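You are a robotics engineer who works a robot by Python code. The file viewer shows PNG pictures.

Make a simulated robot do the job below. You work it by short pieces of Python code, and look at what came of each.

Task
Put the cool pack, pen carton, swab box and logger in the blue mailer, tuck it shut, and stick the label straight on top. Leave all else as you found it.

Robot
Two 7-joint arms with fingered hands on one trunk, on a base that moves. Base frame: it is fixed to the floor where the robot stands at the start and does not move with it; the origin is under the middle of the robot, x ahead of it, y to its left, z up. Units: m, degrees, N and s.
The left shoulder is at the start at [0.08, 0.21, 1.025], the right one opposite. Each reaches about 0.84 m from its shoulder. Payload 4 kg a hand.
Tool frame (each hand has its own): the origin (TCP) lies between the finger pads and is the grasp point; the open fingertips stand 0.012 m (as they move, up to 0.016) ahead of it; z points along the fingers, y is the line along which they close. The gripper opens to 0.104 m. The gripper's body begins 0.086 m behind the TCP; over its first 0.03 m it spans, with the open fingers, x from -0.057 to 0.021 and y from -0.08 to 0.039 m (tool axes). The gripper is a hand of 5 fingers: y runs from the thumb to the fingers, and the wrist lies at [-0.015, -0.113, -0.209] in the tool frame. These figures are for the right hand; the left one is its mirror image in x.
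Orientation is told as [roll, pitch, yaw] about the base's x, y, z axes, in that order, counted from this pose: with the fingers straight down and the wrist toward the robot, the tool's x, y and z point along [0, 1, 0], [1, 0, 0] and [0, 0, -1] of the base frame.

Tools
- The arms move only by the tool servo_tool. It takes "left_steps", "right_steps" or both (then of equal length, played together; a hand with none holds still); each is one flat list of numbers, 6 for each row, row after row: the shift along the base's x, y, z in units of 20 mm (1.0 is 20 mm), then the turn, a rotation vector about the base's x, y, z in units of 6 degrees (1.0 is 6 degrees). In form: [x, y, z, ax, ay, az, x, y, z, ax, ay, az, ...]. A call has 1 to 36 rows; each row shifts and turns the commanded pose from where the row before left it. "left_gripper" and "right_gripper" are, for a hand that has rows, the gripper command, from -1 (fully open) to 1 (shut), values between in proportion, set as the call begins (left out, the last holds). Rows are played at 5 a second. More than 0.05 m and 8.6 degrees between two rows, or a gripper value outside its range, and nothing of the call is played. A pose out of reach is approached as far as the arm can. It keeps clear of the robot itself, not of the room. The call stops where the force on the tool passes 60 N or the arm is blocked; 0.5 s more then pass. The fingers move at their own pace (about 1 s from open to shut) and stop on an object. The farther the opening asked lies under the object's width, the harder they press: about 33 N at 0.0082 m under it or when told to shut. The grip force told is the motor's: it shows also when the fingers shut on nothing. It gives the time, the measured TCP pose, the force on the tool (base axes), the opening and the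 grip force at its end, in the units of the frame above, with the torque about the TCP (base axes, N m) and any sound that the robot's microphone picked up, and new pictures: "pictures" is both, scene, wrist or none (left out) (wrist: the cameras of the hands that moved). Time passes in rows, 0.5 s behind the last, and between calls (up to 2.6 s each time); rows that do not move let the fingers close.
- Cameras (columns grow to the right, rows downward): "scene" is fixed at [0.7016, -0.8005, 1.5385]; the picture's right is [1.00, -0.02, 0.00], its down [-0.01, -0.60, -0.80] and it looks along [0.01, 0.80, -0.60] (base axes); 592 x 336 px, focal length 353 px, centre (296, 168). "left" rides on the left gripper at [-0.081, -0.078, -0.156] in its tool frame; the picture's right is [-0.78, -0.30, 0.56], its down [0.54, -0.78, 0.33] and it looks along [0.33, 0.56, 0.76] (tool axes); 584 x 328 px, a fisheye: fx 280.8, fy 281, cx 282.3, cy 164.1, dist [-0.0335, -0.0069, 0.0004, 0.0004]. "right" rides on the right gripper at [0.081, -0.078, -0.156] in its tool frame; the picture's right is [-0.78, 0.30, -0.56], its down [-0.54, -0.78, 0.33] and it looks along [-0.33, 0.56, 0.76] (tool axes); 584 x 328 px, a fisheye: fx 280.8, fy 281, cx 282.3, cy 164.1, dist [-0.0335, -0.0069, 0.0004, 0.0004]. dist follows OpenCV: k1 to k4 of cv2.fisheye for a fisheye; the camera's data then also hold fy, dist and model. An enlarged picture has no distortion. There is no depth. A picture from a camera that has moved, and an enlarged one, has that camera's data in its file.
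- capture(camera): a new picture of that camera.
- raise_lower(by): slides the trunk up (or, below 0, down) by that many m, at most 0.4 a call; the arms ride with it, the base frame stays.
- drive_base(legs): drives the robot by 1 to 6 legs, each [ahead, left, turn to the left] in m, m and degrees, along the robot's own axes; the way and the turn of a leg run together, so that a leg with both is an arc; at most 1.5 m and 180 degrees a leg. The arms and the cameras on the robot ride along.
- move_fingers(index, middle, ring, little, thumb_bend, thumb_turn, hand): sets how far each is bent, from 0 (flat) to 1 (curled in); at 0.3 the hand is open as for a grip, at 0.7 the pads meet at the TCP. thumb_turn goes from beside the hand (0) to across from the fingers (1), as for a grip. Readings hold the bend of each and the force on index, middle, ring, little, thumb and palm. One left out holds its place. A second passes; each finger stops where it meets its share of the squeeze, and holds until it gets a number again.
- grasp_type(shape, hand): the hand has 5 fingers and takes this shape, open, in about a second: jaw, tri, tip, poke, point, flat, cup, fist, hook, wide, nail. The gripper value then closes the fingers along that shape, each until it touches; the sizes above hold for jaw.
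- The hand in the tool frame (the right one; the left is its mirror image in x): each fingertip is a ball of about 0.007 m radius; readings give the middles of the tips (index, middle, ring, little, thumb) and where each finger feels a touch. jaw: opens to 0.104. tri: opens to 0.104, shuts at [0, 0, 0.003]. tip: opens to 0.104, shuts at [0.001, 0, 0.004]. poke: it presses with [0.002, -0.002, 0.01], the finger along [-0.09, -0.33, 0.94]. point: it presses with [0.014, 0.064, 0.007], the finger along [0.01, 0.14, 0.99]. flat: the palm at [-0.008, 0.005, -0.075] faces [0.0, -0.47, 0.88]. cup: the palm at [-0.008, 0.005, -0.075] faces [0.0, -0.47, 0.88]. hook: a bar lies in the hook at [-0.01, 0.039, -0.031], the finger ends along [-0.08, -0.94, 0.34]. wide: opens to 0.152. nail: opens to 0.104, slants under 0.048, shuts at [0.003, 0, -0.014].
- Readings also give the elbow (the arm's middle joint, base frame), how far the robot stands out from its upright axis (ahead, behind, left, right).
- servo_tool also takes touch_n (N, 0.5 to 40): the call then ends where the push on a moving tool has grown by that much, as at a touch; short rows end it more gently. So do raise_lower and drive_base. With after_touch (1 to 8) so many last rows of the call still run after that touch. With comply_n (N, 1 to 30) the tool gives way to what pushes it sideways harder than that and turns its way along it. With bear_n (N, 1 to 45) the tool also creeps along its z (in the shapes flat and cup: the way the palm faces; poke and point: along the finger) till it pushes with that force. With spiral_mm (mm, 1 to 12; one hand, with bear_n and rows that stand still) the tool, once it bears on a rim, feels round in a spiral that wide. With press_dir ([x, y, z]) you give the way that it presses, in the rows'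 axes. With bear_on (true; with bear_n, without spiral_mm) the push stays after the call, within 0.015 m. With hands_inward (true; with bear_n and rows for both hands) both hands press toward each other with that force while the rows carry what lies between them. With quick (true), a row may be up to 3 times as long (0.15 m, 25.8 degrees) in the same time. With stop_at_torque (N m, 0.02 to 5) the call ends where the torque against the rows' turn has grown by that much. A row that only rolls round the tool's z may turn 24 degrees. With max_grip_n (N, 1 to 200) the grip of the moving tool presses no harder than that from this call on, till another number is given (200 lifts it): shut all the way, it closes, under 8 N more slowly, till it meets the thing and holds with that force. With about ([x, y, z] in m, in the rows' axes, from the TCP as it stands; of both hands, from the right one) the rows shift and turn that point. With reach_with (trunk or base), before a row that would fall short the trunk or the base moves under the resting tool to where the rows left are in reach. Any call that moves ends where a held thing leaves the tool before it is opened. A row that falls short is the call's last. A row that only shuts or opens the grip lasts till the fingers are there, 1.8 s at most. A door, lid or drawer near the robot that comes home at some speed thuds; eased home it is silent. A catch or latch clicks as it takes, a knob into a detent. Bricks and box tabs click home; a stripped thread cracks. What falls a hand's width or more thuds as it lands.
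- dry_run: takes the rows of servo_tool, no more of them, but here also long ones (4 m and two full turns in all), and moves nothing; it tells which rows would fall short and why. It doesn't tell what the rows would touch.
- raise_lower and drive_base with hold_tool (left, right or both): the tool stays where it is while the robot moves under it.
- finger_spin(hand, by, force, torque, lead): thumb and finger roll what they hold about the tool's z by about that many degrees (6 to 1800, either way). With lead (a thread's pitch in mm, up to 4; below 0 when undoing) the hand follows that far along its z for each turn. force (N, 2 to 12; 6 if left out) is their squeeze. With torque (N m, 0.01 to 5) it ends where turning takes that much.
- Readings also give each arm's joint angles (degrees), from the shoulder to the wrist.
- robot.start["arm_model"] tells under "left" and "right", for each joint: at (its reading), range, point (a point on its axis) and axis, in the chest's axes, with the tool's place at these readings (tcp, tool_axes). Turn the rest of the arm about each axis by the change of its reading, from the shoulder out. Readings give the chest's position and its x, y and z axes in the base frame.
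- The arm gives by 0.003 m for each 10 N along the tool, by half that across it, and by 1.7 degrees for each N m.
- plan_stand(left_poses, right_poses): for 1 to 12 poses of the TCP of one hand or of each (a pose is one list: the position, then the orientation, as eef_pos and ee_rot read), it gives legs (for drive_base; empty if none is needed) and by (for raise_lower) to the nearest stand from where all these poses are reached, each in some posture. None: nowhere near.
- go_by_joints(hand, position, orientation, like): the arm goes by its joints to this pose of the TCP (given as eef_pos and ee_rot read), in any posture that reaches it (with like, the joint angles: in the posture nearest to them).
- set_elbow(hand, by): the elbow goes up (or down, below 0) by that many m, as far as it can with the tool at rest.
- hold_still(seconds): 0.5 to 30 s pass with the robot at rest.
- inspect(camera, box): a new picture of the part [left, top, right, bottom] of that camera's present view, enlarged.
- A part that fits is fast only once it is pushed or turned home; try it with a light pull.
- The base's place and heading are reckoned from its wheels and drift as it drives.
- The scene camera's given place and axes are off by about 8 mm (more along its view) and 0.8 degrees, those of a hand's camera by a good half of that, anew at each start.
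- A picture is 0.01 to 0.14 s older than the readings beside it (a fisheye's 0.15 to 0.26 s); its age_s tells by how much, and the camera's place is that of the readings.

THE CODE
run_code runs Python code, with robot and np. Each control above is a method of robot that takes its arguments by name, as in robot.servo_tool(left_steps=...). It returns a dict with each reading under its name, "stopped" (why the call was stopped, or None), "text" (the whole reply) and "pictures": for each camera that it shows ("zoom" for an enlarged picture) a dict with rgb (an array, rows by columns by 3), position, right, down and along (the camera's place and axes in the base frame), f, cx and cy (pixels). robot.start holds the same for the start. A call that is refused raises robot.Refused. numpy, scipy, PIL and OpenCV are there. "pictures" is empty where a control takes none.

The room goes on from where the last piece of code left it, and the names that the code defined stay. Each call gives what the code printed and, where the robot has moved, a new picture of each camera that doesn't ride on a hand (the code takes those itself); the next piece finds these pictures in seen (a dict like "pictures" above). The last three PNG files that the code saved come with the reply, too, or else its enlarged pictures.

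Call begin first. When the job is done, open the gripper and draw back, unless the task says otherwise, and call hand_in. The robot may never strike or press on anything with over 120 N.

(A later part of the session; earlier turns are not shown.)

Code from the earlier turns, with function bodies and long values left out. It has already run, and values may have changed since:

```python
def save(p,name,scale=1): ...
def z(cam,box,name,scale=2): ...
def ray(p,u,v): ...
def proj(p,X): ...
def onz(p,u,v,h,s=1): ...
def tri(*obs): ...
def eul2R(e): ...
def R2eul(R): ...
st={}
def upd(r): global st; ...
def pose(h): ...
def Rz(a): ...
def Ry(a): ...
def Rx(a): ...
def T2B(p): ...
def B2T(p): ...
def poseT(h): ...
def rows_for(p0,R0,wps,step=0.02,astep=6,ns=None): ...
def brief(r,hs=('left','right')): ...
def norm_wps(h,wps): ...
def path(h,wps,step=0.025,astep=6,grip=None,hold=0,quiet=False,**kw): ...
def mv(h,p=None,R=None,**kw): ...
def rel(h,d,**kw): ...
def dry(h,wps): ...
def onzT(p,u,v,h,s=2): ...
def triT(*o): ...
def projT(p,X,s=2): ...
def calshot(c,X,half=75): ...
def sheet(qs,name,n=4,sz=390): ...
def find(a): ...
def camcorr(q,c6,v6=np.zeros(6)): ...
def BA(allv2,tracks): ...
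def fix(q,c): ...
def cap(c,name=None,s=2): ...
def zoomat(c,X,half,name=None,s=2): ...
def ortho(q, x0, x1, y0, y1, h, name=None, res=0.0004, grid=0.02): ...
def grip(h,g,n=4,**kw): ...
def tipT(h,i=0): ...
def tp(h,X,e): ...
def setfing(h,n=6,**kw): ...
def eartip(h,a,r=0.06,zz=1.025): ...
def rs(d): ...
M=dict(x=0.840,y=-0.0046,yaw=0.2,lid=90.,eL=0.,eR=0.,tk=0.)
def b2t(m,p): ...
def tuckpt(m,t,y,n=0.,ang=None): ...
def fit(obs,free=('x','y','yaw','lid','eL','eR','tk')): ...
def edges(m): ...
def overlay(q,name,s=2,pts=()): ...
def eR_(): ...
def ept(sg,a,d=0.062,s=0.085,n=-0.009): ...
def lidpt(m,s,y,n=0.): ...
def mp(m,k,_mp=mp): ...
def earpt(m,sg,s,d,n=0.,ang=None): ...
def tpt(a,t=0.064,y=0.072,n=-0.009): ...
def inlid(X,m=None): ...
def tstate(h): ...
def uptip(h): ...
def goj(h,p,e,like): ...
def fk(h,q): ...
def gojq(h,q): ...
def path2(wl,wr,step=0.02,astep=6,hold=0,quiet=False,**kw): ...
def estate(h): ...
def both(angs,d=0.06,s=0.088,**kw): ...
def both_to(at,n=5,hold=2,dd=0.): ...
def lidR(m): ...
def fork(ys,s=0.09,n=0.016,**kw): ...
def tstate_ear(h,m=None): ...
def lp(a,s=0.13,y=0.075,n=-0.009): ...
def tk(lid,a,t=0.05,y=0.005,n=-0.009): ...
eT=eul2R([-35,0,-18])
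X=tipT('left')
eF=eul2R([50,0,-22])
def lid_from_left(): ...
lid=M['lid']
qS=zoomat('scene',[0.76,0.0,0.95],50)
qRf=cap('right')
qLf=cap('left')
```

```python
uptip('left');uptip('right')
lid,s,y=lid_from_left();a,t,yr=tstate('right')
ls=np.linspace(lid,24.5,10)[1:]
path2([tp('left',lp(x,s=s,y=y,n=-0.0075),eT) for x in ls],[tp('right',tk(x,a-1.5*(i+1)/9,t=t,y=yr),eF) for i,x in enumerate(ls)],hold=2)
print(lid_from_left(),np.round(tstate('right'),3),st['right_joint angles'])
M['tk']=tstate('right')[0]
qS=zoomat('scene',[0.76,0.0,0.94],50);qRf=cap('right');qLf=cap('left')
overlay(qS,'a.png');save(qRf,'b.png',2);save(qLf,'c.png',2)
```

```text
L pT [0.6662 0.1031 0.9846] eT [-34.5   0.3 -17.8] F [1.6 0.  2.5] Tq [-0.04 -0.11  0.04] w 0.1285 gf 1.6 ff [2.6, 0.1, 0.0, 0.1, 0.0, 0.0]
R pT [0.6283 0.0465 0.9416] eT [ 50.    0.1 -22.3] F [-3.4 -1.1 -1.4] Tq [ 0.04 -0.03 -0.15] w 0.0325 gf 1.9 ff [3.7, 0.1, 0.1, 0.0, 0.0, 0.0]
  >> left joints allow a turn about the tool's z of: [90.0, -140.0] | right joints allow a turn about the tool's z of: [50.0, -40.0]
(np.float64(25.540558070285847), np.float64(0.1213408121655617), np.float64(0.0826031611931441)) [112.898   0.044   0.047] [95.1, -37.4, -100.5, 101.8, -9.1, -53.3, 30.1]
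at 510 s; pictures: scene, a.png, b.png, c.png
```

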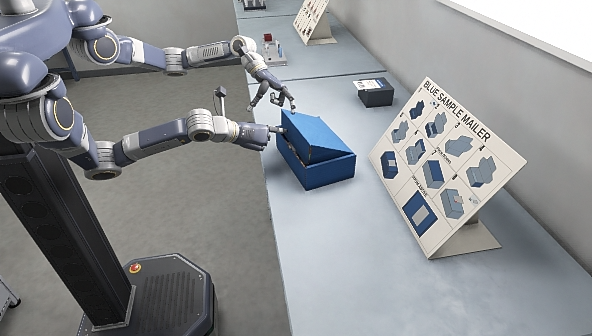

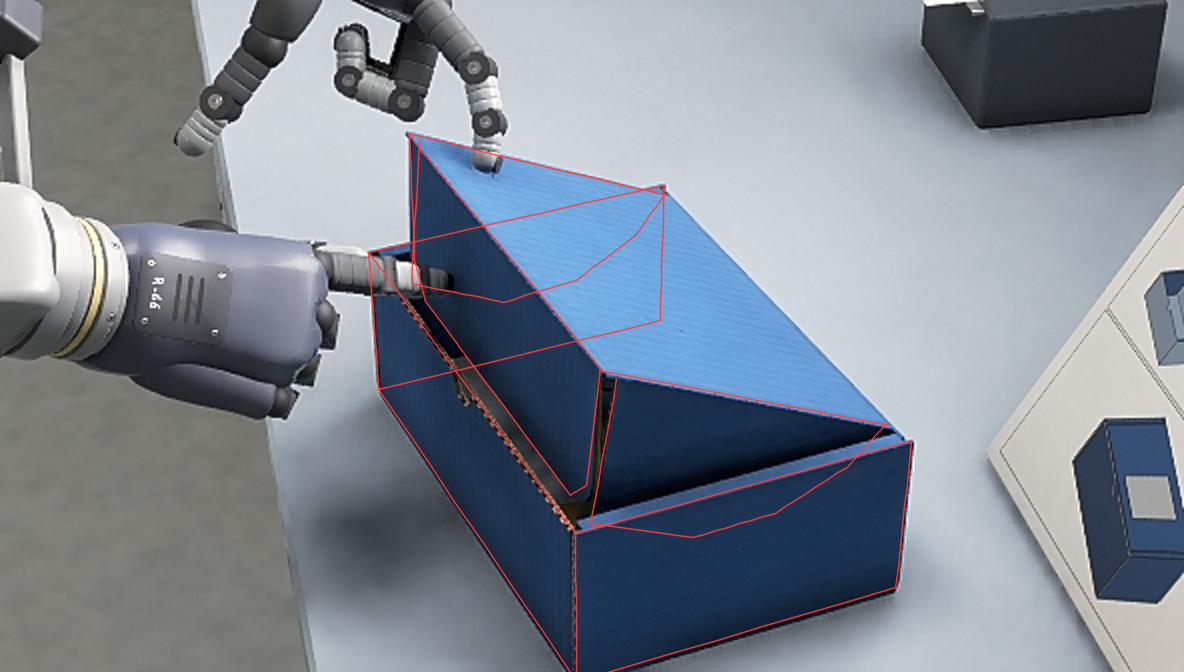

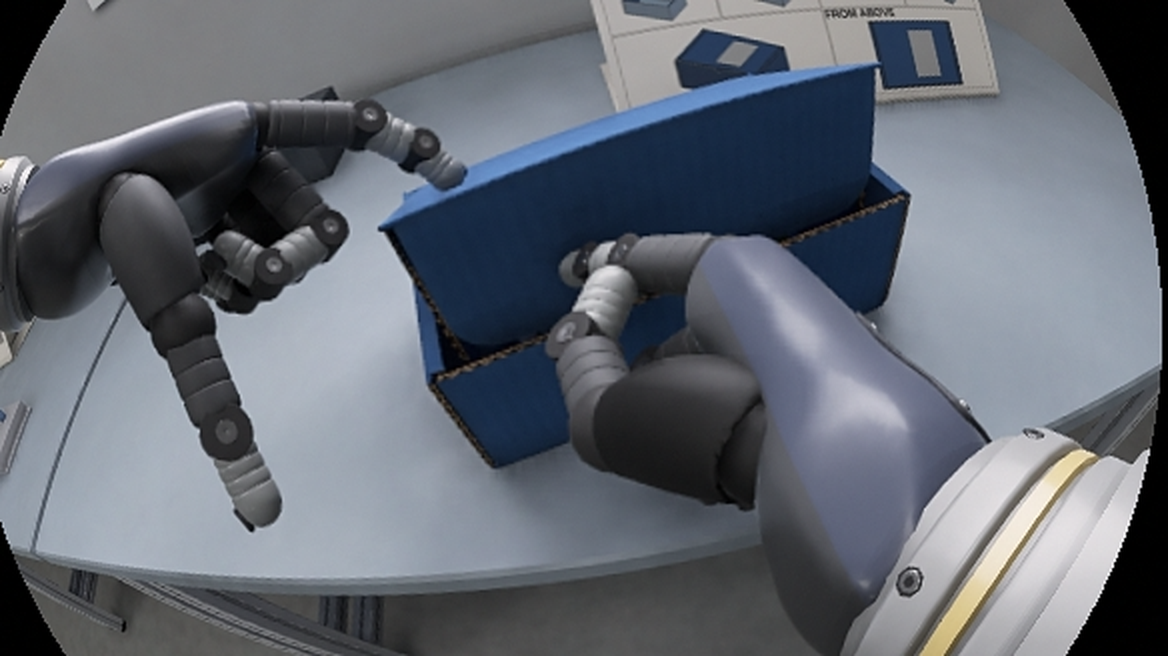

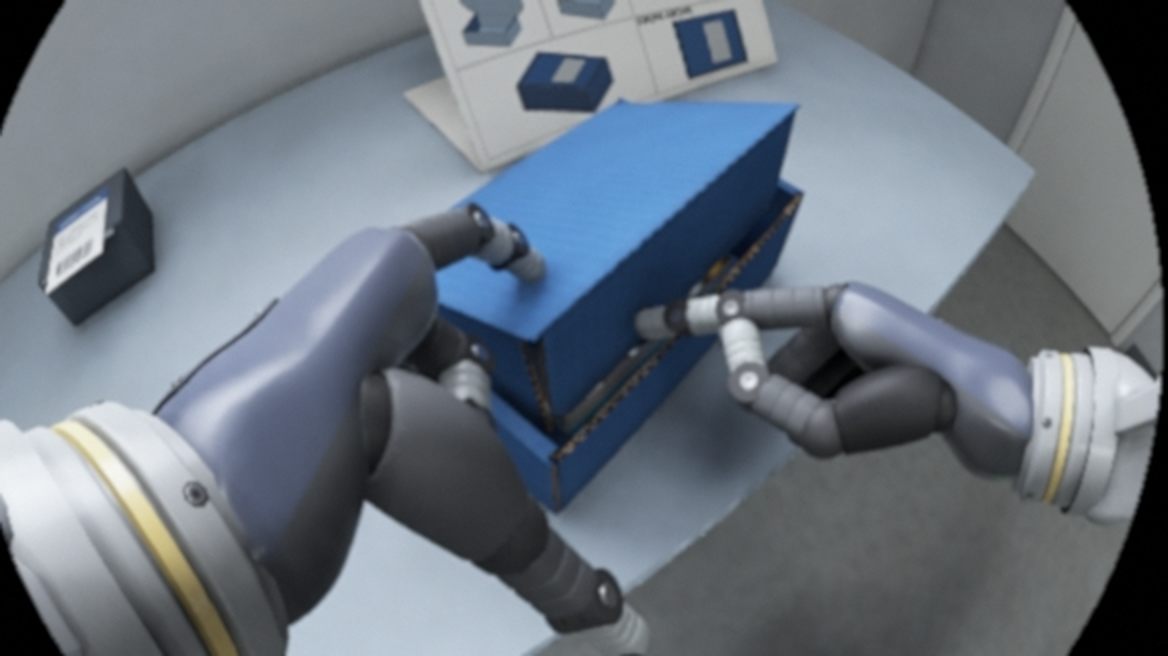

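```python
uptip('left');uptip('right')
lid,s,y=lid_from_left();a,t,yr=tstate('right')
ls=np.linspace(lid,22.5,4)[1:]
path2([tp('left',lp(x,s=s,y=y,n=-0.0075),eT) for x in ls],[tp('right',tk(x,a-1,t=t,y=yr),eF) for i,x in enumerate(ls)],hold=1)
X=tipT('right');print(X)
path('right',[tp('right',X+Rz(M['yaw'])@np.array([-0.04,0,0.003]),eF)],step=0.004,hold=2);brief(None,['left'])
print(lid_from_left())
M['tk']=104
qS=zoomat('scene',[0.76,0.0,0.94],50);qRf=cap('right');qLf=cap('left')
overlay(qS,'a.png');save(qRf,'b.png',2);save(qLf,'c.png',2)
```

```text
L pT [0.6634 0.1035 0.98  ] eT [-35.3  -0.4 -18.3] F [1.1 0.  1.9] Tq [-0.06 -0.11  0.02] w 0.1285 gf 1.6 ff [2.9, 0.0, 0.0, 0.0, 0.1, 0.0]
R pT [0.6264 0.0453 0.933 ] eT [ 50.1  -0.3 -21.8] F [-3.3 -1.3 -0.2] Tq [ 0.07  0.01 -0.1 ] w 0.0325 gf 1.9 ff [3.6, 0.0, 0.0, 0.1, 0.0, 0.0]
  >> left joints allow a turn about the tool's z of: [90.0, -140.0] | right joints allow a turn about the tool's z of: [60.0, -50.0]
[0.6923 0.0332 0.9507]
R pT [0.5889 0.039  0.9391] eT [ 49.9   0.  -21.8] F [0.5 0.2 0. ] Tq [ 0.02 -0.03 -0.02] w 0.0328 gf 0.0 ff [0.1, 0.1, 0.0, 0.0, 0.1, 0.0]
  >> right joints allow a turn about the tool's z of: [70.0, -70.0]
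L pT [0.6645 0.1026 0.9783] eT [-35.3   0.  -18.2] F [ 0.7 -0.2  0.9] Tq [-0.03 -0.05  0.  ] w 0.1275 gf 0.7 ff [1.6, 0.0, 0.0, 0.0, 0.1, 0.0]
(np.float64(22.312689565656523), np.float64(0.12291603880913356), np.float64(0.08252815987155268))
at 514 s; pictures: scene, a.png, b.png, c.png
```

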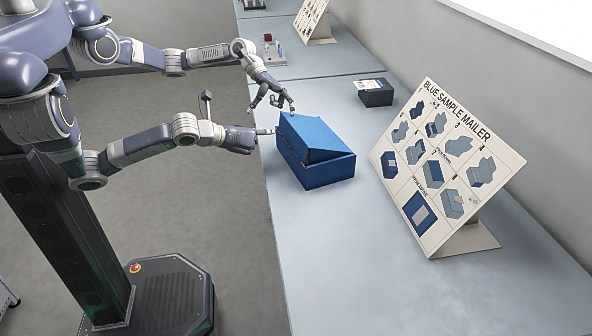

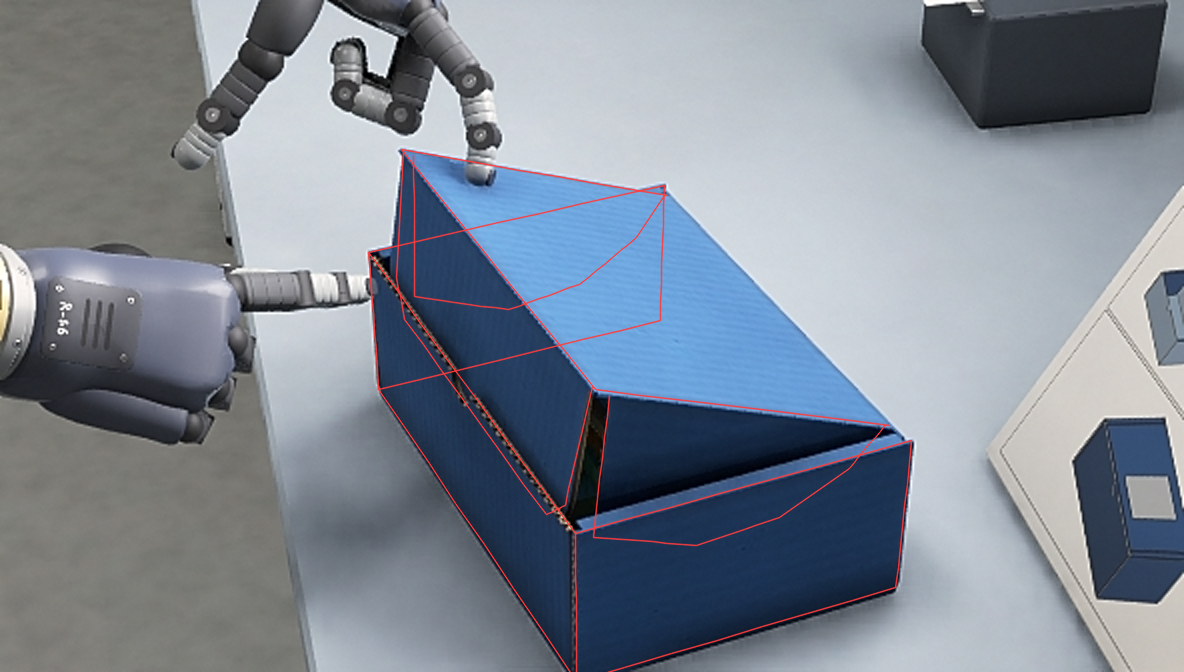

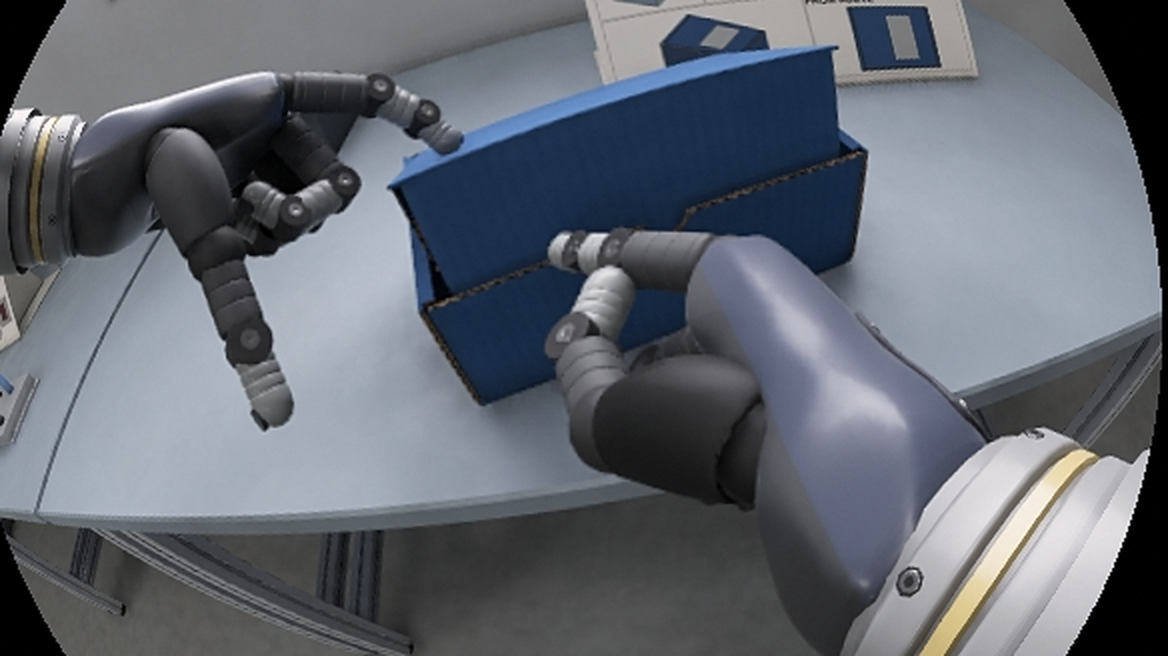

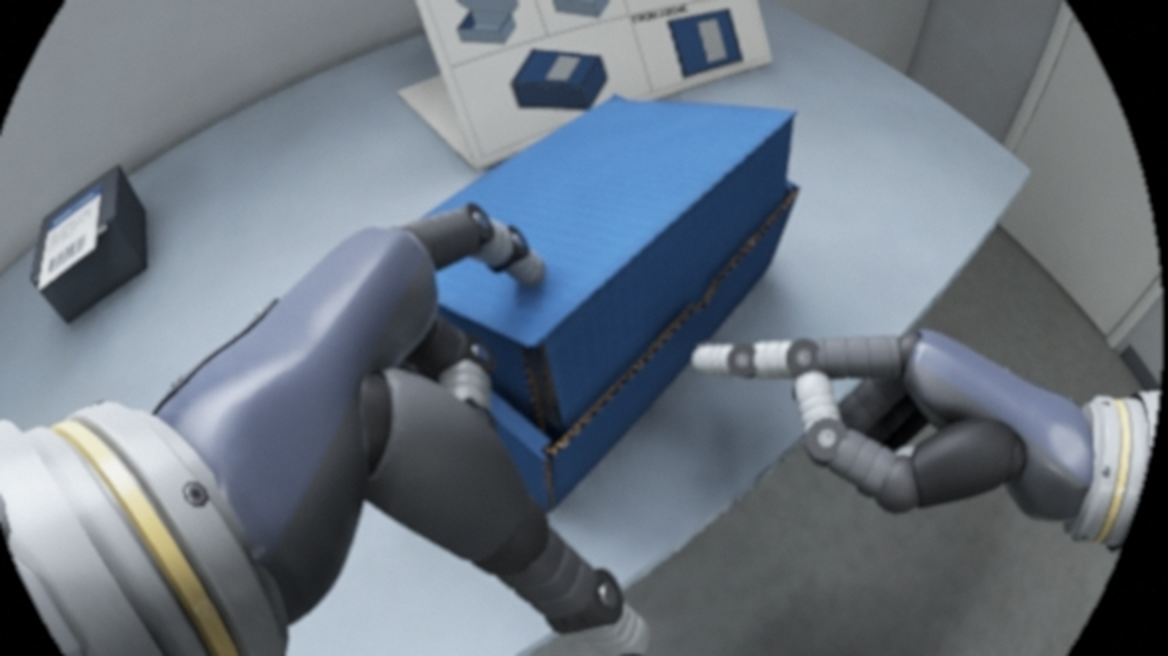

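```python
r=robot.hold_still(seconds=0.5); upd(r); brief(r,['left','right'])
print(M)
q=zoomat('scene',[0.76,0,0.94],50,'s1.png')
ql=cap('left','l1.png'); qr=cap('right','r1.png')
```

```text
L pT [0.6644 0.1026 0.9783] eT [-35.3   0.  -18.2] F [ 0.7 -0.   0. ] Tq [-0.   -0.03  0.06] w 0.1274 gf 0.7 ff [1.5, 0.0, 0.1, 0.0, 0.0, 0.0]
R pT [0.5889 0.0392 0.9391] eT [ 49.9   0.1 -21.8] F [0.6 0.1 0.7] Tq [-0.02  0.   -0.01] w 0.0328 gf 0.0 ff [0.1, 0.0, 0.0, 0.0, 0.0, 0.0]
{'x': np.float64(0.8520487944882374), 'y': np.float64(0.019863035109569386), 'yaw': np.float64(12.774861436276616), 'lid': np.float64(22.312689565656523), 'eL': np.float64(90.61121847439648), 'eR': np.float64(95.77850666337906), 'tk': 104, 'bw': np.float64(-3.16522673078137)}
at 515 s; pictures: scene, s1.png, l1.png, r1.png
```

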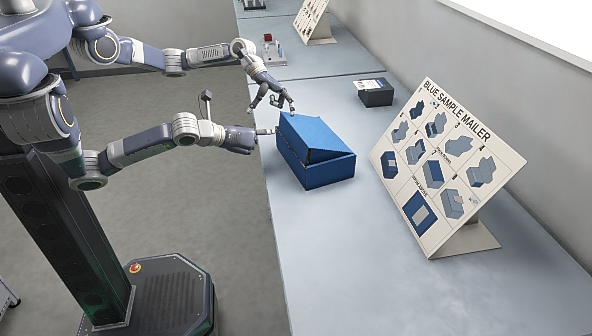

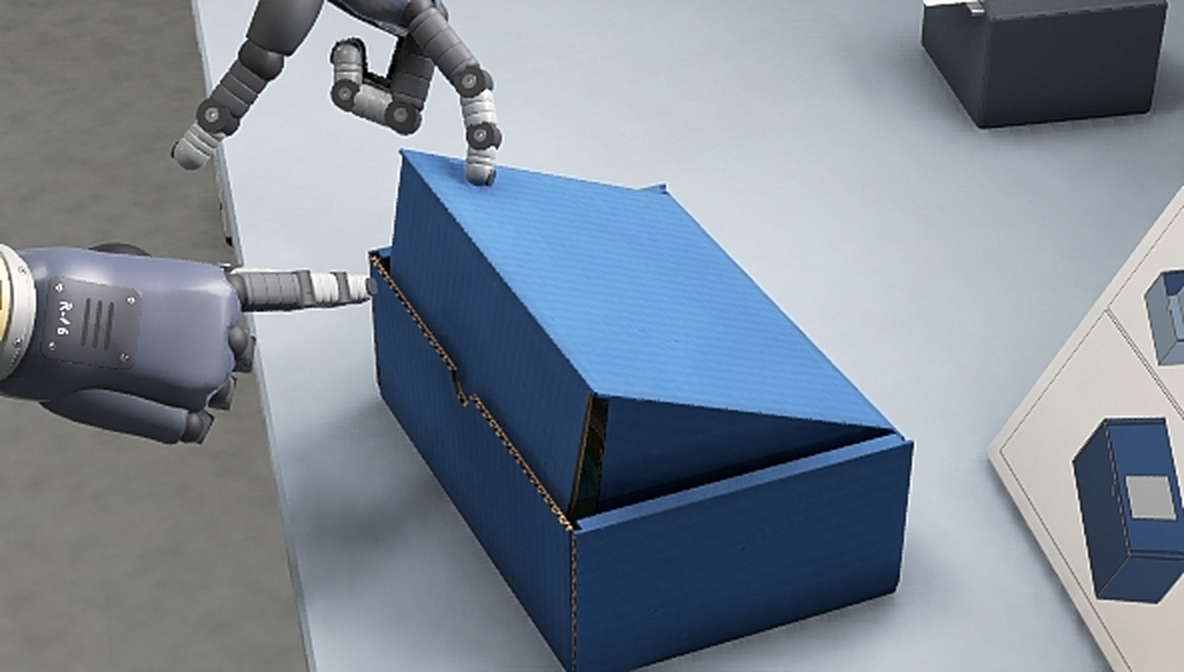

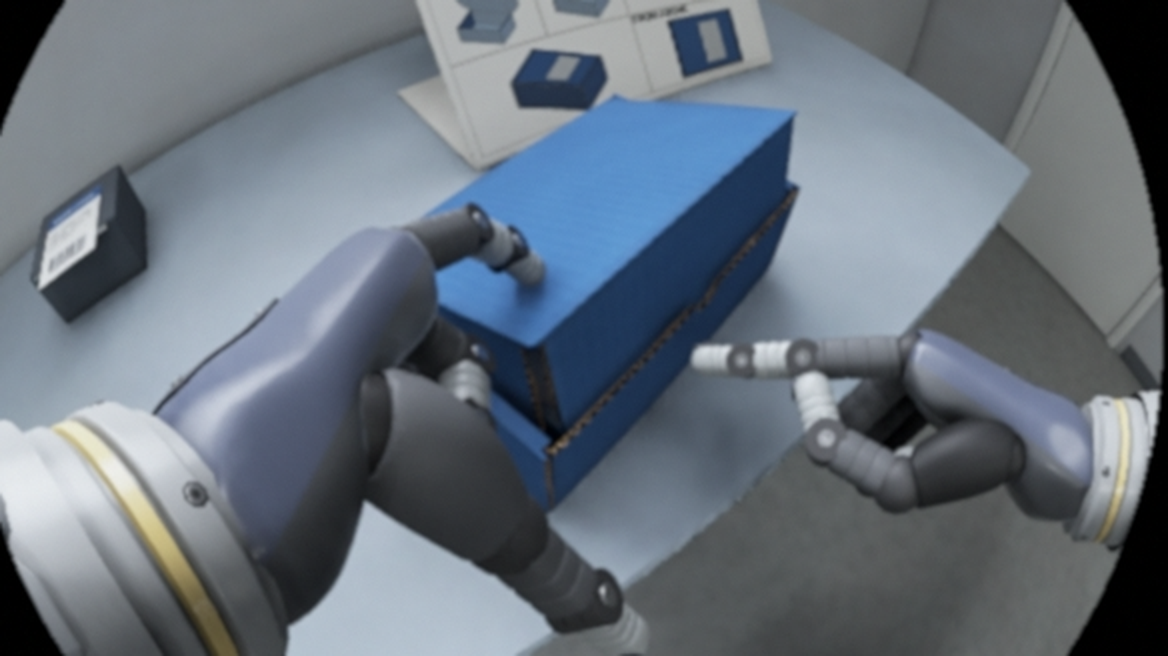

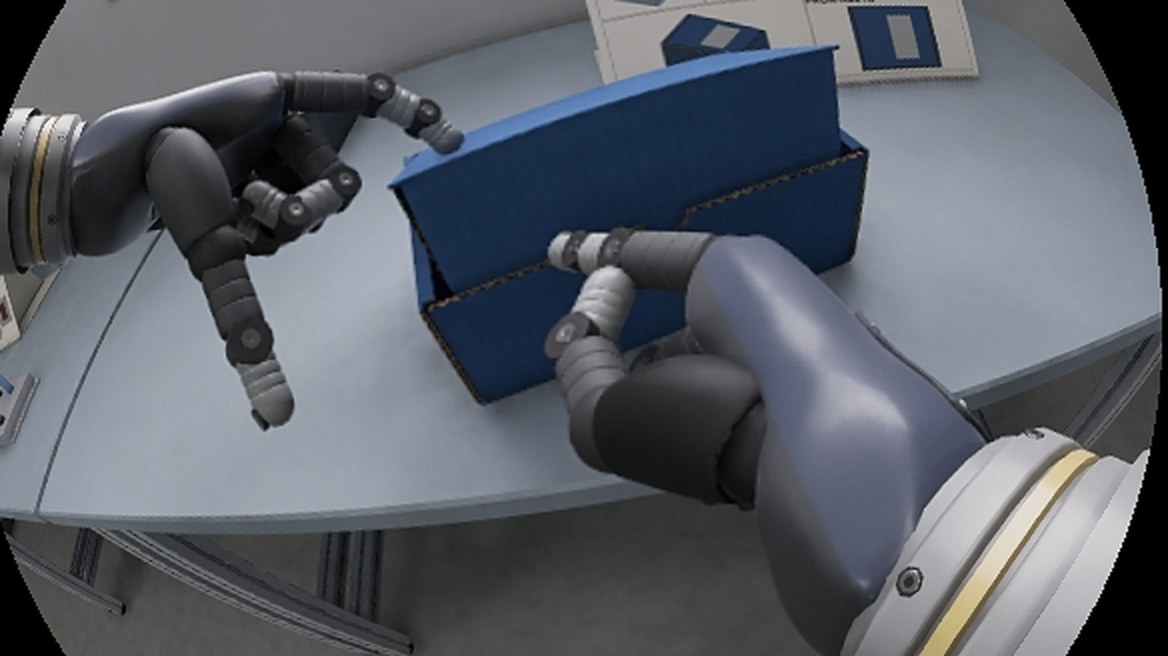

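```python
print([np.round(tipT('left',i),3) for i in range(5)])
print([np.round(inlid(tipT('left',i)),3) for i in range(5)])
print(st['right_joints'] if 'right_joints' in st else [k for k in st.keys()])
p,R=poseT('right')
wps=[([0.585,-0.05,0.96],[50,0,-15]),([0.60,-0.17,1.03],[40,0,-5])]
print(dry('right',wps))
```

```text
[array([0.723, 0.075, 0.99 ]), array([0.671, 0.143, 1.02 ]), array([0.672, 0.16 , 1.015]), array([0.676, 0.171, 1.011]), array([0.591, 0.129, 0.984])]
[array([ 0.123,  0.083, -0.007]), array([ 0.167,  0.16 , -0.022]), array([ 0.161,  0.177, -0.02 ]), array([ 0.153,  0.187, -0.018]), array([0.228, 0.164, 0.041])]
['stopped', 'text', 'time_s', 'left_eef_pos', 'left_ee_rot', 'left_contact_force', 'left_wrist_torque', 'left_grip_width', 'left_grip_force', 'left_shape', 'left_bend', 'left_finger forces', 'left_fingertips', 'left_joint angles', 'left_elbow', 'right_eef_pos', 'right_ee_rot', 'right_contact_force', 'right_wrist_torque', 'right_grip_width', 'right_grip_force', 'right_shape', 'right_bend', 'right_finger forces', 'right_fingertips', 'right_joint angles', 'right_elbow', 'trunk travel left (down, up)', 'robot x, y, heading', 'stands out', 'chest position', 'chest axes', 'arm_model', "right joints allow a turn about the tool's z of", "left joints allow a turn about the tool's z of", 'left_mean force', 'right_mean force', 'left_touch', 'stopped in row 10 (left hand)', 'stopped in row 21 (left hand)', 'stopped in row 8 (left hand)', 'right_touch', 'stopped in row 9 (right hand)', 'stopped in row 9 (left hand)', 'right hand out of reach, approached as far as the arm can']
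right hand would fall short: row 2 (row 2: joint 1 at its end (1 is at the shoulder); short by 0.125 m and 12.0 degrees; another posture of the arm reaches the last pose; with reach_with the robot looks for a place from which the rows are in reach)
right fingertips at the last pose, as now bent (base frame): [[0.685, -0.053, 1.049], [0.614, -0.12, 1.068], [0.612, -0.136, 1.061], [0.613, -0.148, 1.056], [0.653, -0.082, 1.07]]
{'stopped': None, 'text': 'right hand would fall short: row 2 (row 2: joint 1 at its end (1 is at the shoulder); short by 0.125 m and 12.0 degrees; another posture of the arm reaches the last pose; with reach_with the robot looks for a place from which the rows are in reach)\nright fingertips at the last pose, as now bent (base frame): [[0.685, -0.053, 1.049], [0.614, -0.12, 1.068], [0.612, -0.136, 1.061], [0.613, -0.148, 1.056], [0.653, -0.082, 1.07]]', 'right hand would fall short': 'row 2 (row 2: joint 1 at its end (1 is at the shoulder); short by 0.125 m and 12.0 degrees; another posture of the arm reaches the last pose; with reach_with the robot looks for a place from which the rows are in reach)', 'right fingertips at the last pose, as now bent (base frame)': [[0.685, -0.053, 1.049], [0.614, -0.12, 1.068], [0.612, -0.136, 1.061], [0.613, -0.148, 1.056], [0.653, -0.082, 1.07]], 'pictures': {}}
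at 515 s; pictures: scene
```

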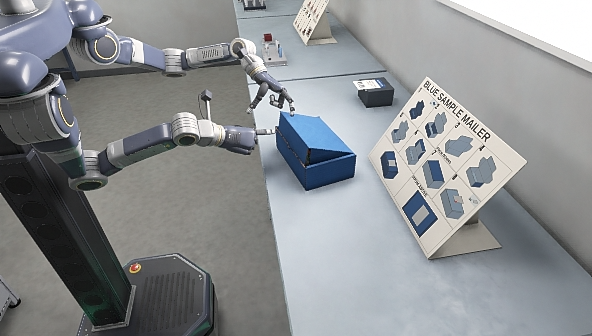

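```python
path('right',[([0.575,-0.04,0.95],[50,0,-17])],step=0.015)
print(st['right_joint angles'])
uptip('left')
for a,e in [(18,[-31,0,-18]),(14,[-27,0,-18]),(10,[-23,0,-18])]:
    r=path('left',[tp('left',lp(a,0.123,0.080,-0.0075),e)],step=0.004,astep=2,hold=2,touch_n=8)
    print(a,np.round(inlid(tipT('left'),dict(M,lid=a)),4),[l for l in r['text'].split('\n') if 'sound' in l.lower() or 'click' in l.lower()])
    if r['stopped']: break
q=zoomat('scene',[0.76,0,0.94],50,'s1.png');qr=cap('right','r1.png')
```

```text
R pT [ 0.5739 -0.041   0.9506] eT [ 50.1   0.2 -17.1] F [ 0.4  0.2 -0.3] Tq [-0.04 -0.    0.03] w 0.0328 gf 0.0 ff [0.0, 0.0, 0.0, 0.0, 0.0, 0.0]
  >> right joints allow a turn about the tool's z of: [60.0, -220.0]
[89.9, -20.4, -88.8, 117.6, 13.7, -67.7, 25.0]
L pT [0.6608 0.1003 0.9709] eT [-30.9  -0.1 -17.8] F [0.7 0.8 1.2] Tq [-0.04 -0.07  0.04] w 0.1264 gf 0.5 ff [1.5, 0.0, 0.1, 0.1, 0.0, 0.0]
  >> left joints allow a turn about the tool's z of: [100.0, -140.0]
18 [ 0.1227  0.0819 -0.0065] []
L pT [0.6593 0.0996 0.9623] eT [-27.2   0.1 -18.3] F [0.3 0.2 0.7] Tq [-0.08 -0.07  0.05] w 0.126 gf 0.7 ff [1.4, 0.0, 0.0, 0.1, 0.0, 0.0]
  >> left joints allow a turn about the tool's z of: [100.0, -140.0]
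14 [ 0.1236  0.081  -0.0058] []
L pT [0.6564 0.0994 0.9552] eT [-22.7  -0.2 -18. ] F [-0.   0.5  1.4] Tq [-0.08 -0.11 -0.03] w 0.1265 gf 1.3 ff [1.2, 0.0, 0.1, 0.0, 0.1, 0.0]
  >> left joints allow a turn about the tool's z of: [110.0, -150.0]
10 [ 0.1247  0.0796 -0.0064] []
at 520 s; pictures: scene, s1.png, r1.png
```

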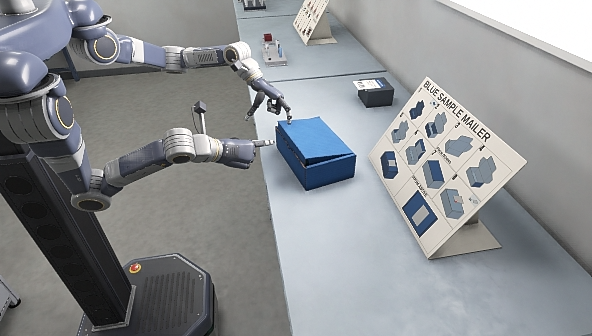

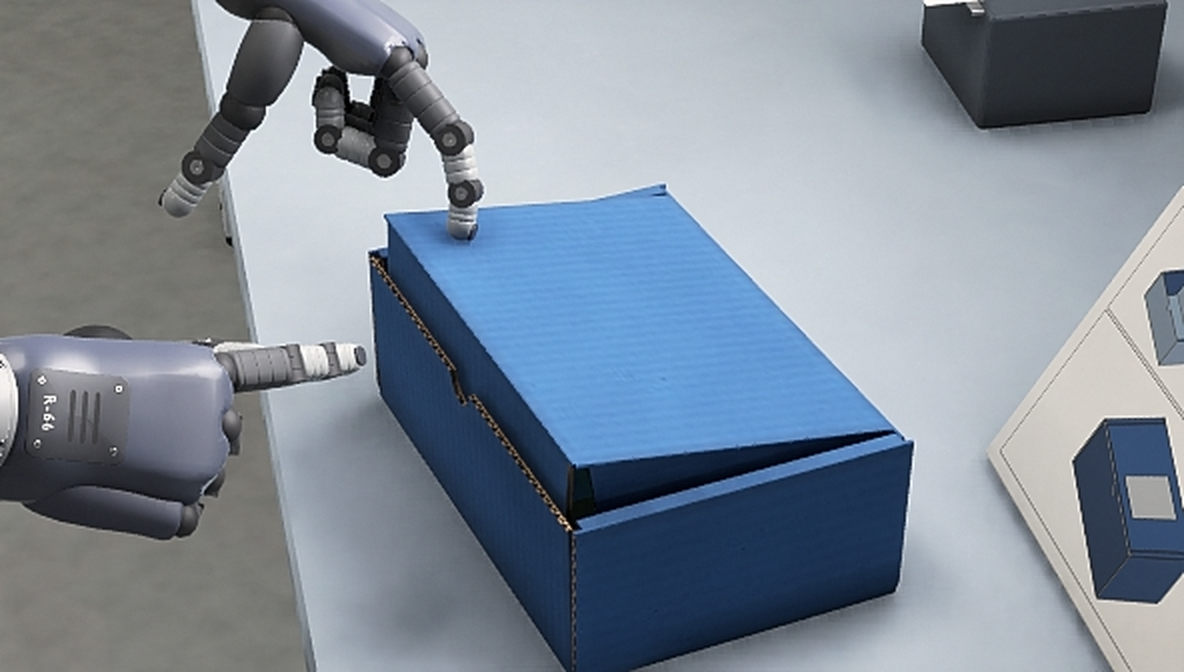

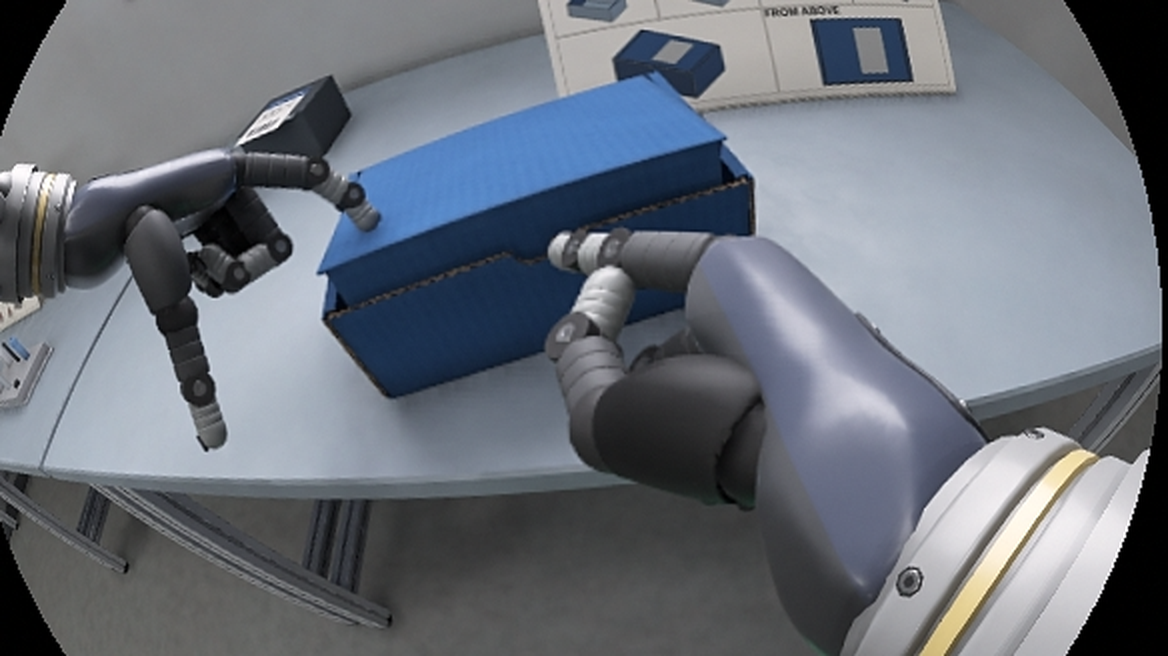

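```python
M['lid']=10
def snd(r): return [l for l in r['text'].split('\n') if 'sound' in l.lower() or 'click' in l.lower() or 'heard' in l.lower()]
for a,e in [(6,[-20,0,-18]),(3,[-19,0,-18]),(0.5,[-18,0,-18]),(-1.5,[-18,0,-18])]:
    r=path('left',[tp('left',lp(a,0.126,0.079,-0.0075),e)],step=0.003,astep=2,hold=2,touch_n=8)
    print(a,np.round(tipT('left'),4),np.round(inlid(tipT('left'),dict(M,lid=0)),4),snd(r))
    if r['stopped']: break
q=zoomat('scene',[0.76,0,0.92],45,'s1.png');qr=cap('right','r1.png')
```

```text
L pT [0.652  0.0976 0.9485] eT [-20.3  -0.2 -18. ] F [ 0.9 -0.1  0.9] Tq [-0.02 -0.08  0.03] w 0.1265 gf 0.5 ff [1.2, 0.0, 0.1, 0.0, 0.0, 0.0]
  >> left joints allow a turn about the tool's z of: [120.0, -150.0]
6 [0.7082 0.0685 0.9564] [ 0.1264  0.0793 -0.0204] []
L pT [0.6508 0.0986 0.9422] eT [-19.    0.3 -18. ] F [-0.9 -1.1  1.5] Tq [-0.03 -0.07 -0.06] w 0.1253 gf 0.6 ff [1.2, 0.0, 0.0, 0.0, 0.0, 0.0]
  >> left joints allow a turn about the tool's z of: [120.0, -150.0]
3 [0.7062 0.0685 0.95  ] [ 0.1283  0.0797 -0.014 ] []
L pT [0.6526 0.1008 0.9345] eT [-18.    0.2 -18.1] F [-1.3  0.1  1.2] Tq [-0.04 -0.07 -0.02] w 0.1249 gf 0.3 ff [0.9, 0.0, 0.0, 0.0, 0.0, 0.0]
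  >> left joints allow a turn about the tool's z of: [120.0, -150.0]
0.5 [0.7072 0.0714 0.9424] [ 0.1267  0.0823 -0.0064] []
L pT [0.6507 0.0974 0.9328] eT [-18.1  -0.4 -18. ] F [ 0.9 -0.7  0.7] Tq [-0.01 -0.03  0.01] w 0.1256 gf 0.1 ff [0.8, 0.0, 0.0, 0.0, 0.1, 0.0]
  >> left joints allow a turn about the tool's z of: [120.0, -150.0]
-1.5 [0.7068 0.0681 0.941 ] [ 0.1278  0.0792 -0.005 ] []
at 525 s; pictures: scene, s1.png, r1.png
```

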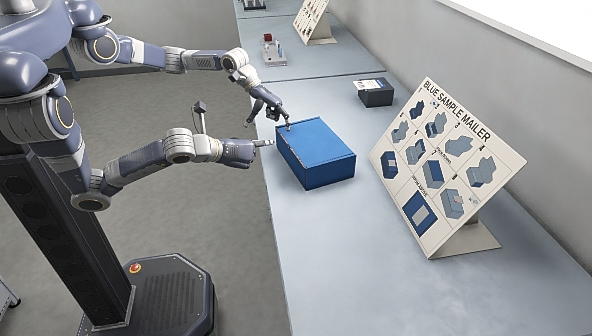

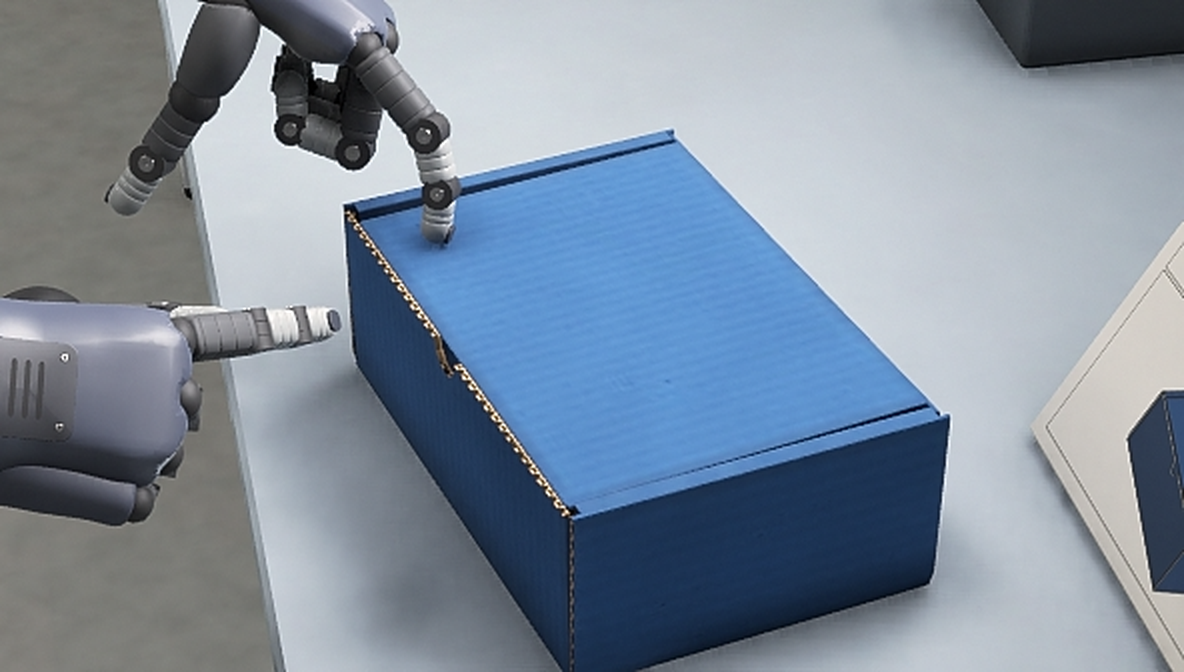

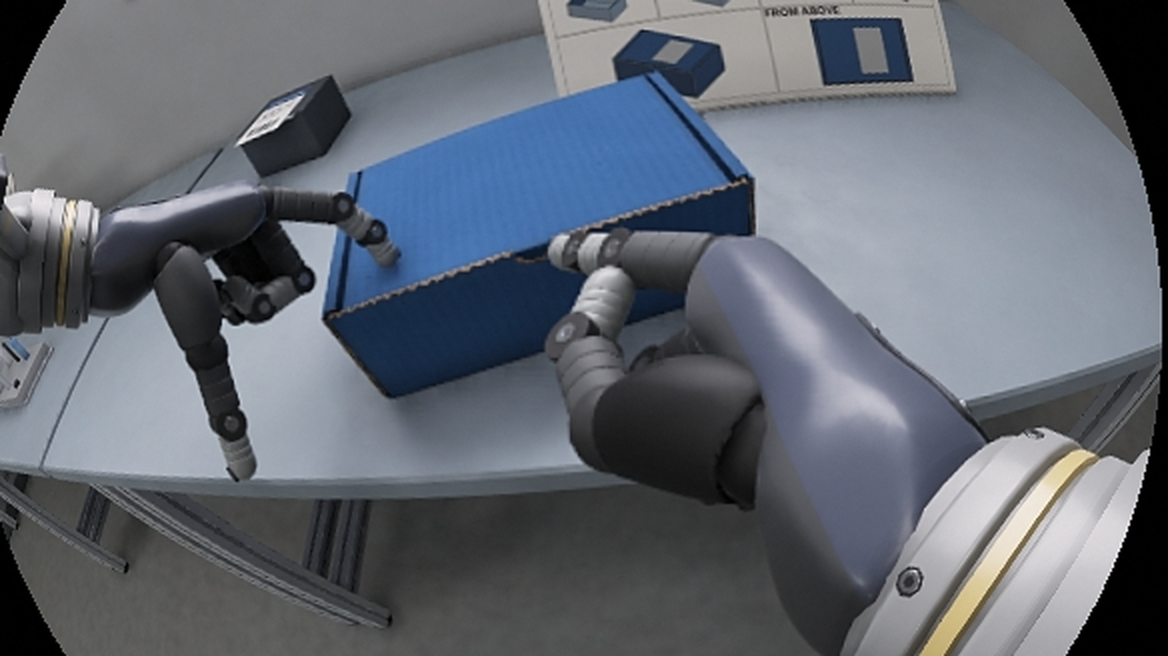

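```python
for k in range(3):
    r=rel('left',[0,0,-0.002],hold=3,touch_n=4,step=0.002)
    print(np.round(tipT('left'),4),snd(r))
    if r['stopped'] or st['left_finger forces'][0]>3: break
print(r['text'])
q=zoomat('scene',[0.76,0,0.92],45,'s1.png');qr=cap('right','r1.png')
```

```text
L pT [0.6509 0.097  0.9307] eT [-18.   -0.7 -17.9] F [-1.3  0.9  3.2] Tq [-0.13 -0.16  0.03] w 0.1257 gf 1.3 ff [2.8, 0.0, 0.0, 0.0, 0.0, 0.0]
  >> left joints allow a turn about the tool's z of: [120.0, -150.0]
[0.7065 0.0673 0.9391] []
L pT [0.6505 0.0973 0.9297] eT [-18.  -1. -18.] F [-1.   1.   4.4] Tq [-0.14 -0.3   0.08] w 0.126 gf 3.0 ff [4.8, 0.0, 0.0, 0.0, 0.0, 0.0]
  >> left joints allow a turn about the tool's z of: [120.0, -150.0]
[0.706  0.0675 0.9384] []
time_s: 527.2
left_eef_pos: [0.6278, 0.1963, 0.9297]
left_ee_rot: [-18.0, -1.0, -9.1]
left_contact_force: [-1.1, 0.8, 4.4]
left_mean force: [-1.06, 1.49, 4.73]
left_wrist_torque: [-0.09, -0.32, 0.08]
left_grip_width: 0.126
left_grip_force: 3.0
left_shape: fingers
left_bend: [0.31, 1.0, 1.0, 1.0, 0.01, 0.95]
left_finger forces: [4.8, 0.0, 0.0, 0.0, 0.0, 0.0]
left_fingertips: [[-0.013, 0.0621, -0.0038], [0.0089, -0.0066, -0.0571], [0.0251, -0.0107, -0.0631], [0.0372, -0.0103, -0.0668], [-0.0017, -0.0775, -0.0063]]
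left_touch: [[-0.009, 0.0665, 0.0028], -, -, -, -]
left_joint angles: [46.4, 62.4, -80.1, 90.2, 62.6, -57.3, 26.9]
left_elbow: [0.2834, 0.4567, 1.0701]
right_eef_pos: [0.5729, 0.0481, 0.9507]
right_ee_rot: [50.1, 0.2, -8.2]
right_contact_force: [-0.4, -0.3, -0.2]
right_mean force: [0.23, -0.08, -0.14]
right_wrist_torque: [-0.05, -0.01, -0.03]
right_grip_width: 0.0328
right_grip_force: 0.1
right_shape: fingers
right_bend: [0.21, 1.0, 1.0, 1.0, 1.0, 0.84]
right_finger forces: [0.0, 0.0, 0.0, 0.0, 0.0, 0.1]
right_fingertips: [[0.0271, 0.0686, -0.0025], [-0.0086, -0.0075, -0.058], [-0.0249, -0.0098, -0.0629], [-0.0374, -0.0097, -0.0669], [0.0193, 0.0345, -0.036]]
right_joint angles: [89.9, -20.4, -88.8, 117.5, 13.6, -67.6, 24.9]
right_elbow: [0.1734, -0.0838, 0.9299]
left joints allow a turn about the tool's z of: [120.0, -150.0]
trunk travel left (down, up): [-0.585, 0.255]
robot x, y, heading: [0.0972, 0.0048, 9.3]
stands out: [0.624, 0.27, 0.493, 0.277]
chest position: [0.0997, 0.009, 1.2101]
chest axes: [[0.9877, 0.1563, -0.0014], [-0.1563, 0.9877, -0.0009], [0.0013, 0.0011, 1.0]]
at 527 s; pictures: scene, s1.png, r1.png
```

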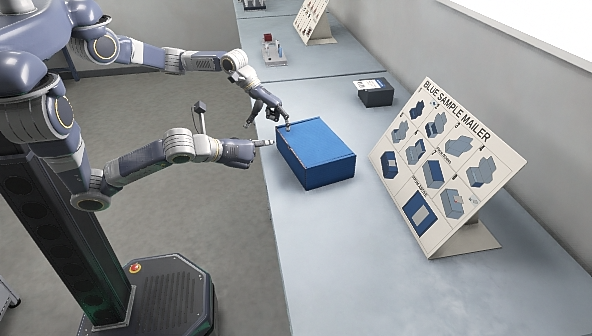

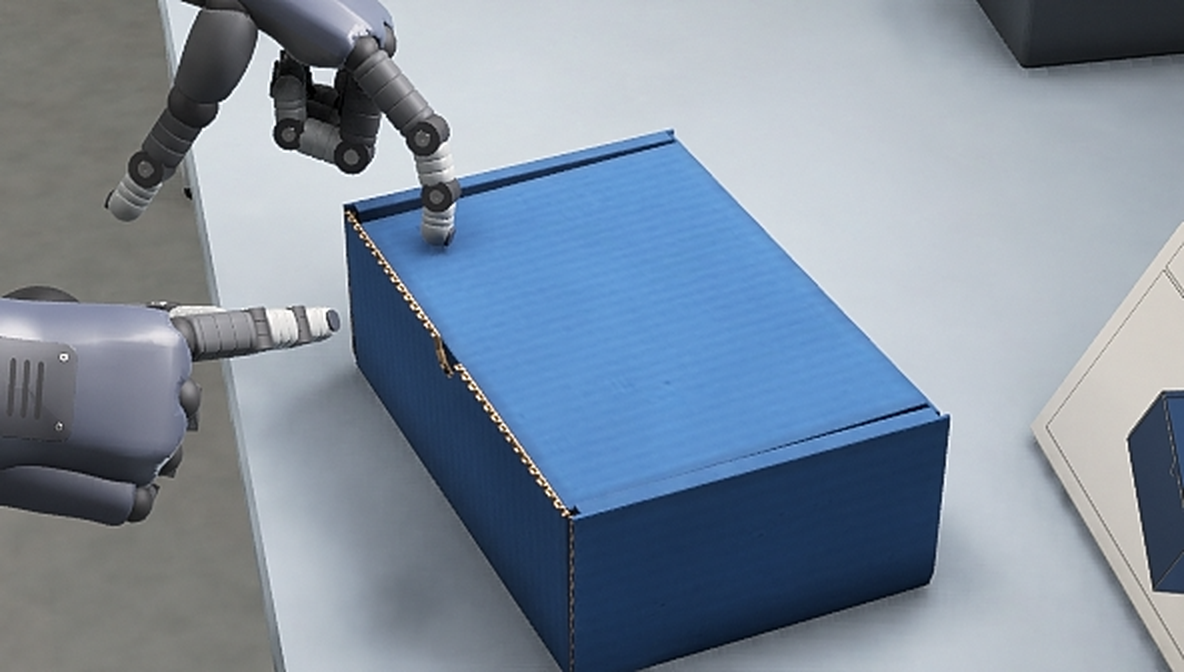

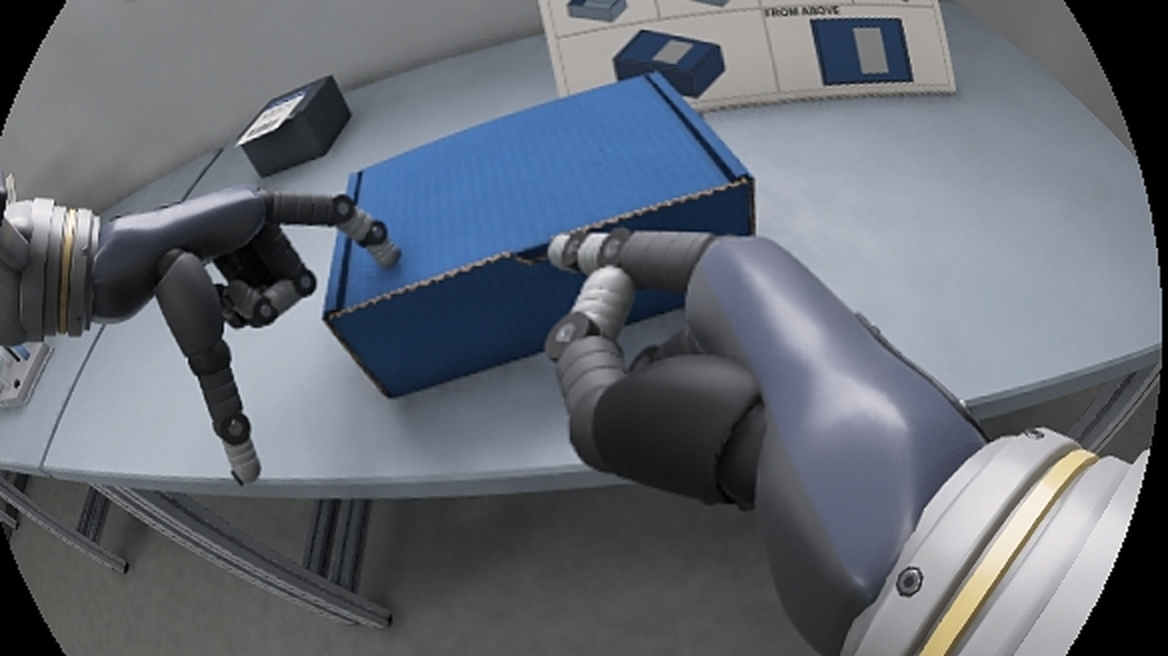

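```python
for k in range(4):
    r=rel('left',[0,0,0.004],hold=2,step=0.002)
    print(np.round(tipT('left'),4),snd(r))
r=robot.hold_still(seconds=2);upd(r);brief(r,('left',))
q=zoomat('scene',[0.76,0,0.92],45,'s1.png');qr=cap('right','r1.png')
```

```text
L pT [0.6505 0.0979 0.9317] eT [-18.   -0.5 -17.9] F [ 0.3 -0.2  1.4] Tq [ 0.03 -0.06  0.01] w 0.1255 gf 0.8 ff [0.6, 0.0, 0.0, 0.1, 0.0, 0.1]
  >> left joints allow a turn about the tool's z of: [120.0, -150.0]
[0.7061 0.0682 0.9399] []
L pT [0.6509 0.0985 0.9351] eT [-18.1  -0.2 -18. ] F [-0.3  0.1 -0.9] Tq [-0.01  0.01 -0.01] w 0.1251 gf 0.0 ff [0.0, 0.0, 0.0, 0.1, 0.0, 0.0]
  >> left joints allow a turn about the tool's z of: [120.0, -150.0]
[0.7065 0.0697 0.9431] []
L pT [0.652  0.0986 0.9409] eT [-18.1  -0.2 -18. ] F [0.  0.1 0.1] Tq [ 0.02  0.02 -0.02] w 0.1251 gf 0.1 ff [0.1, 0.1, 0.0, 0.0, 0.0, 0.0]
  >> left joints allow a turn about the tool's z of: [120.0, -150.0]
[0.7075 0.0697 0.9489] []
L pT [0.6513 0.0981 0.9436] eT [-18.1  -0.2 -18. ] F [ 0.1 -0.2 -0.7] Tq [-0.01  0.    0.03] w 0.1251 gf 0.0 ff [0.1, 0.0, 0.0, 0.1, 0.0, 0.0]
  >> left joints allow a turn about the tool's z of: [120.0, -150.0]
[0.7069 0.0692 0.9516] []
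L pT [0.6514 0.0981 0.9436] eT [-18.1  -0.2 -18. ] F [-0.3  0.  -0.2] Tq [0.01 0.01 0.01] w 0.1251 gf 0.0 ff [0.0, 0.0, 0.0, 0.1, 0.0, 0.1]
at 533 s; pictures: scene, s1.png, r1.png
```

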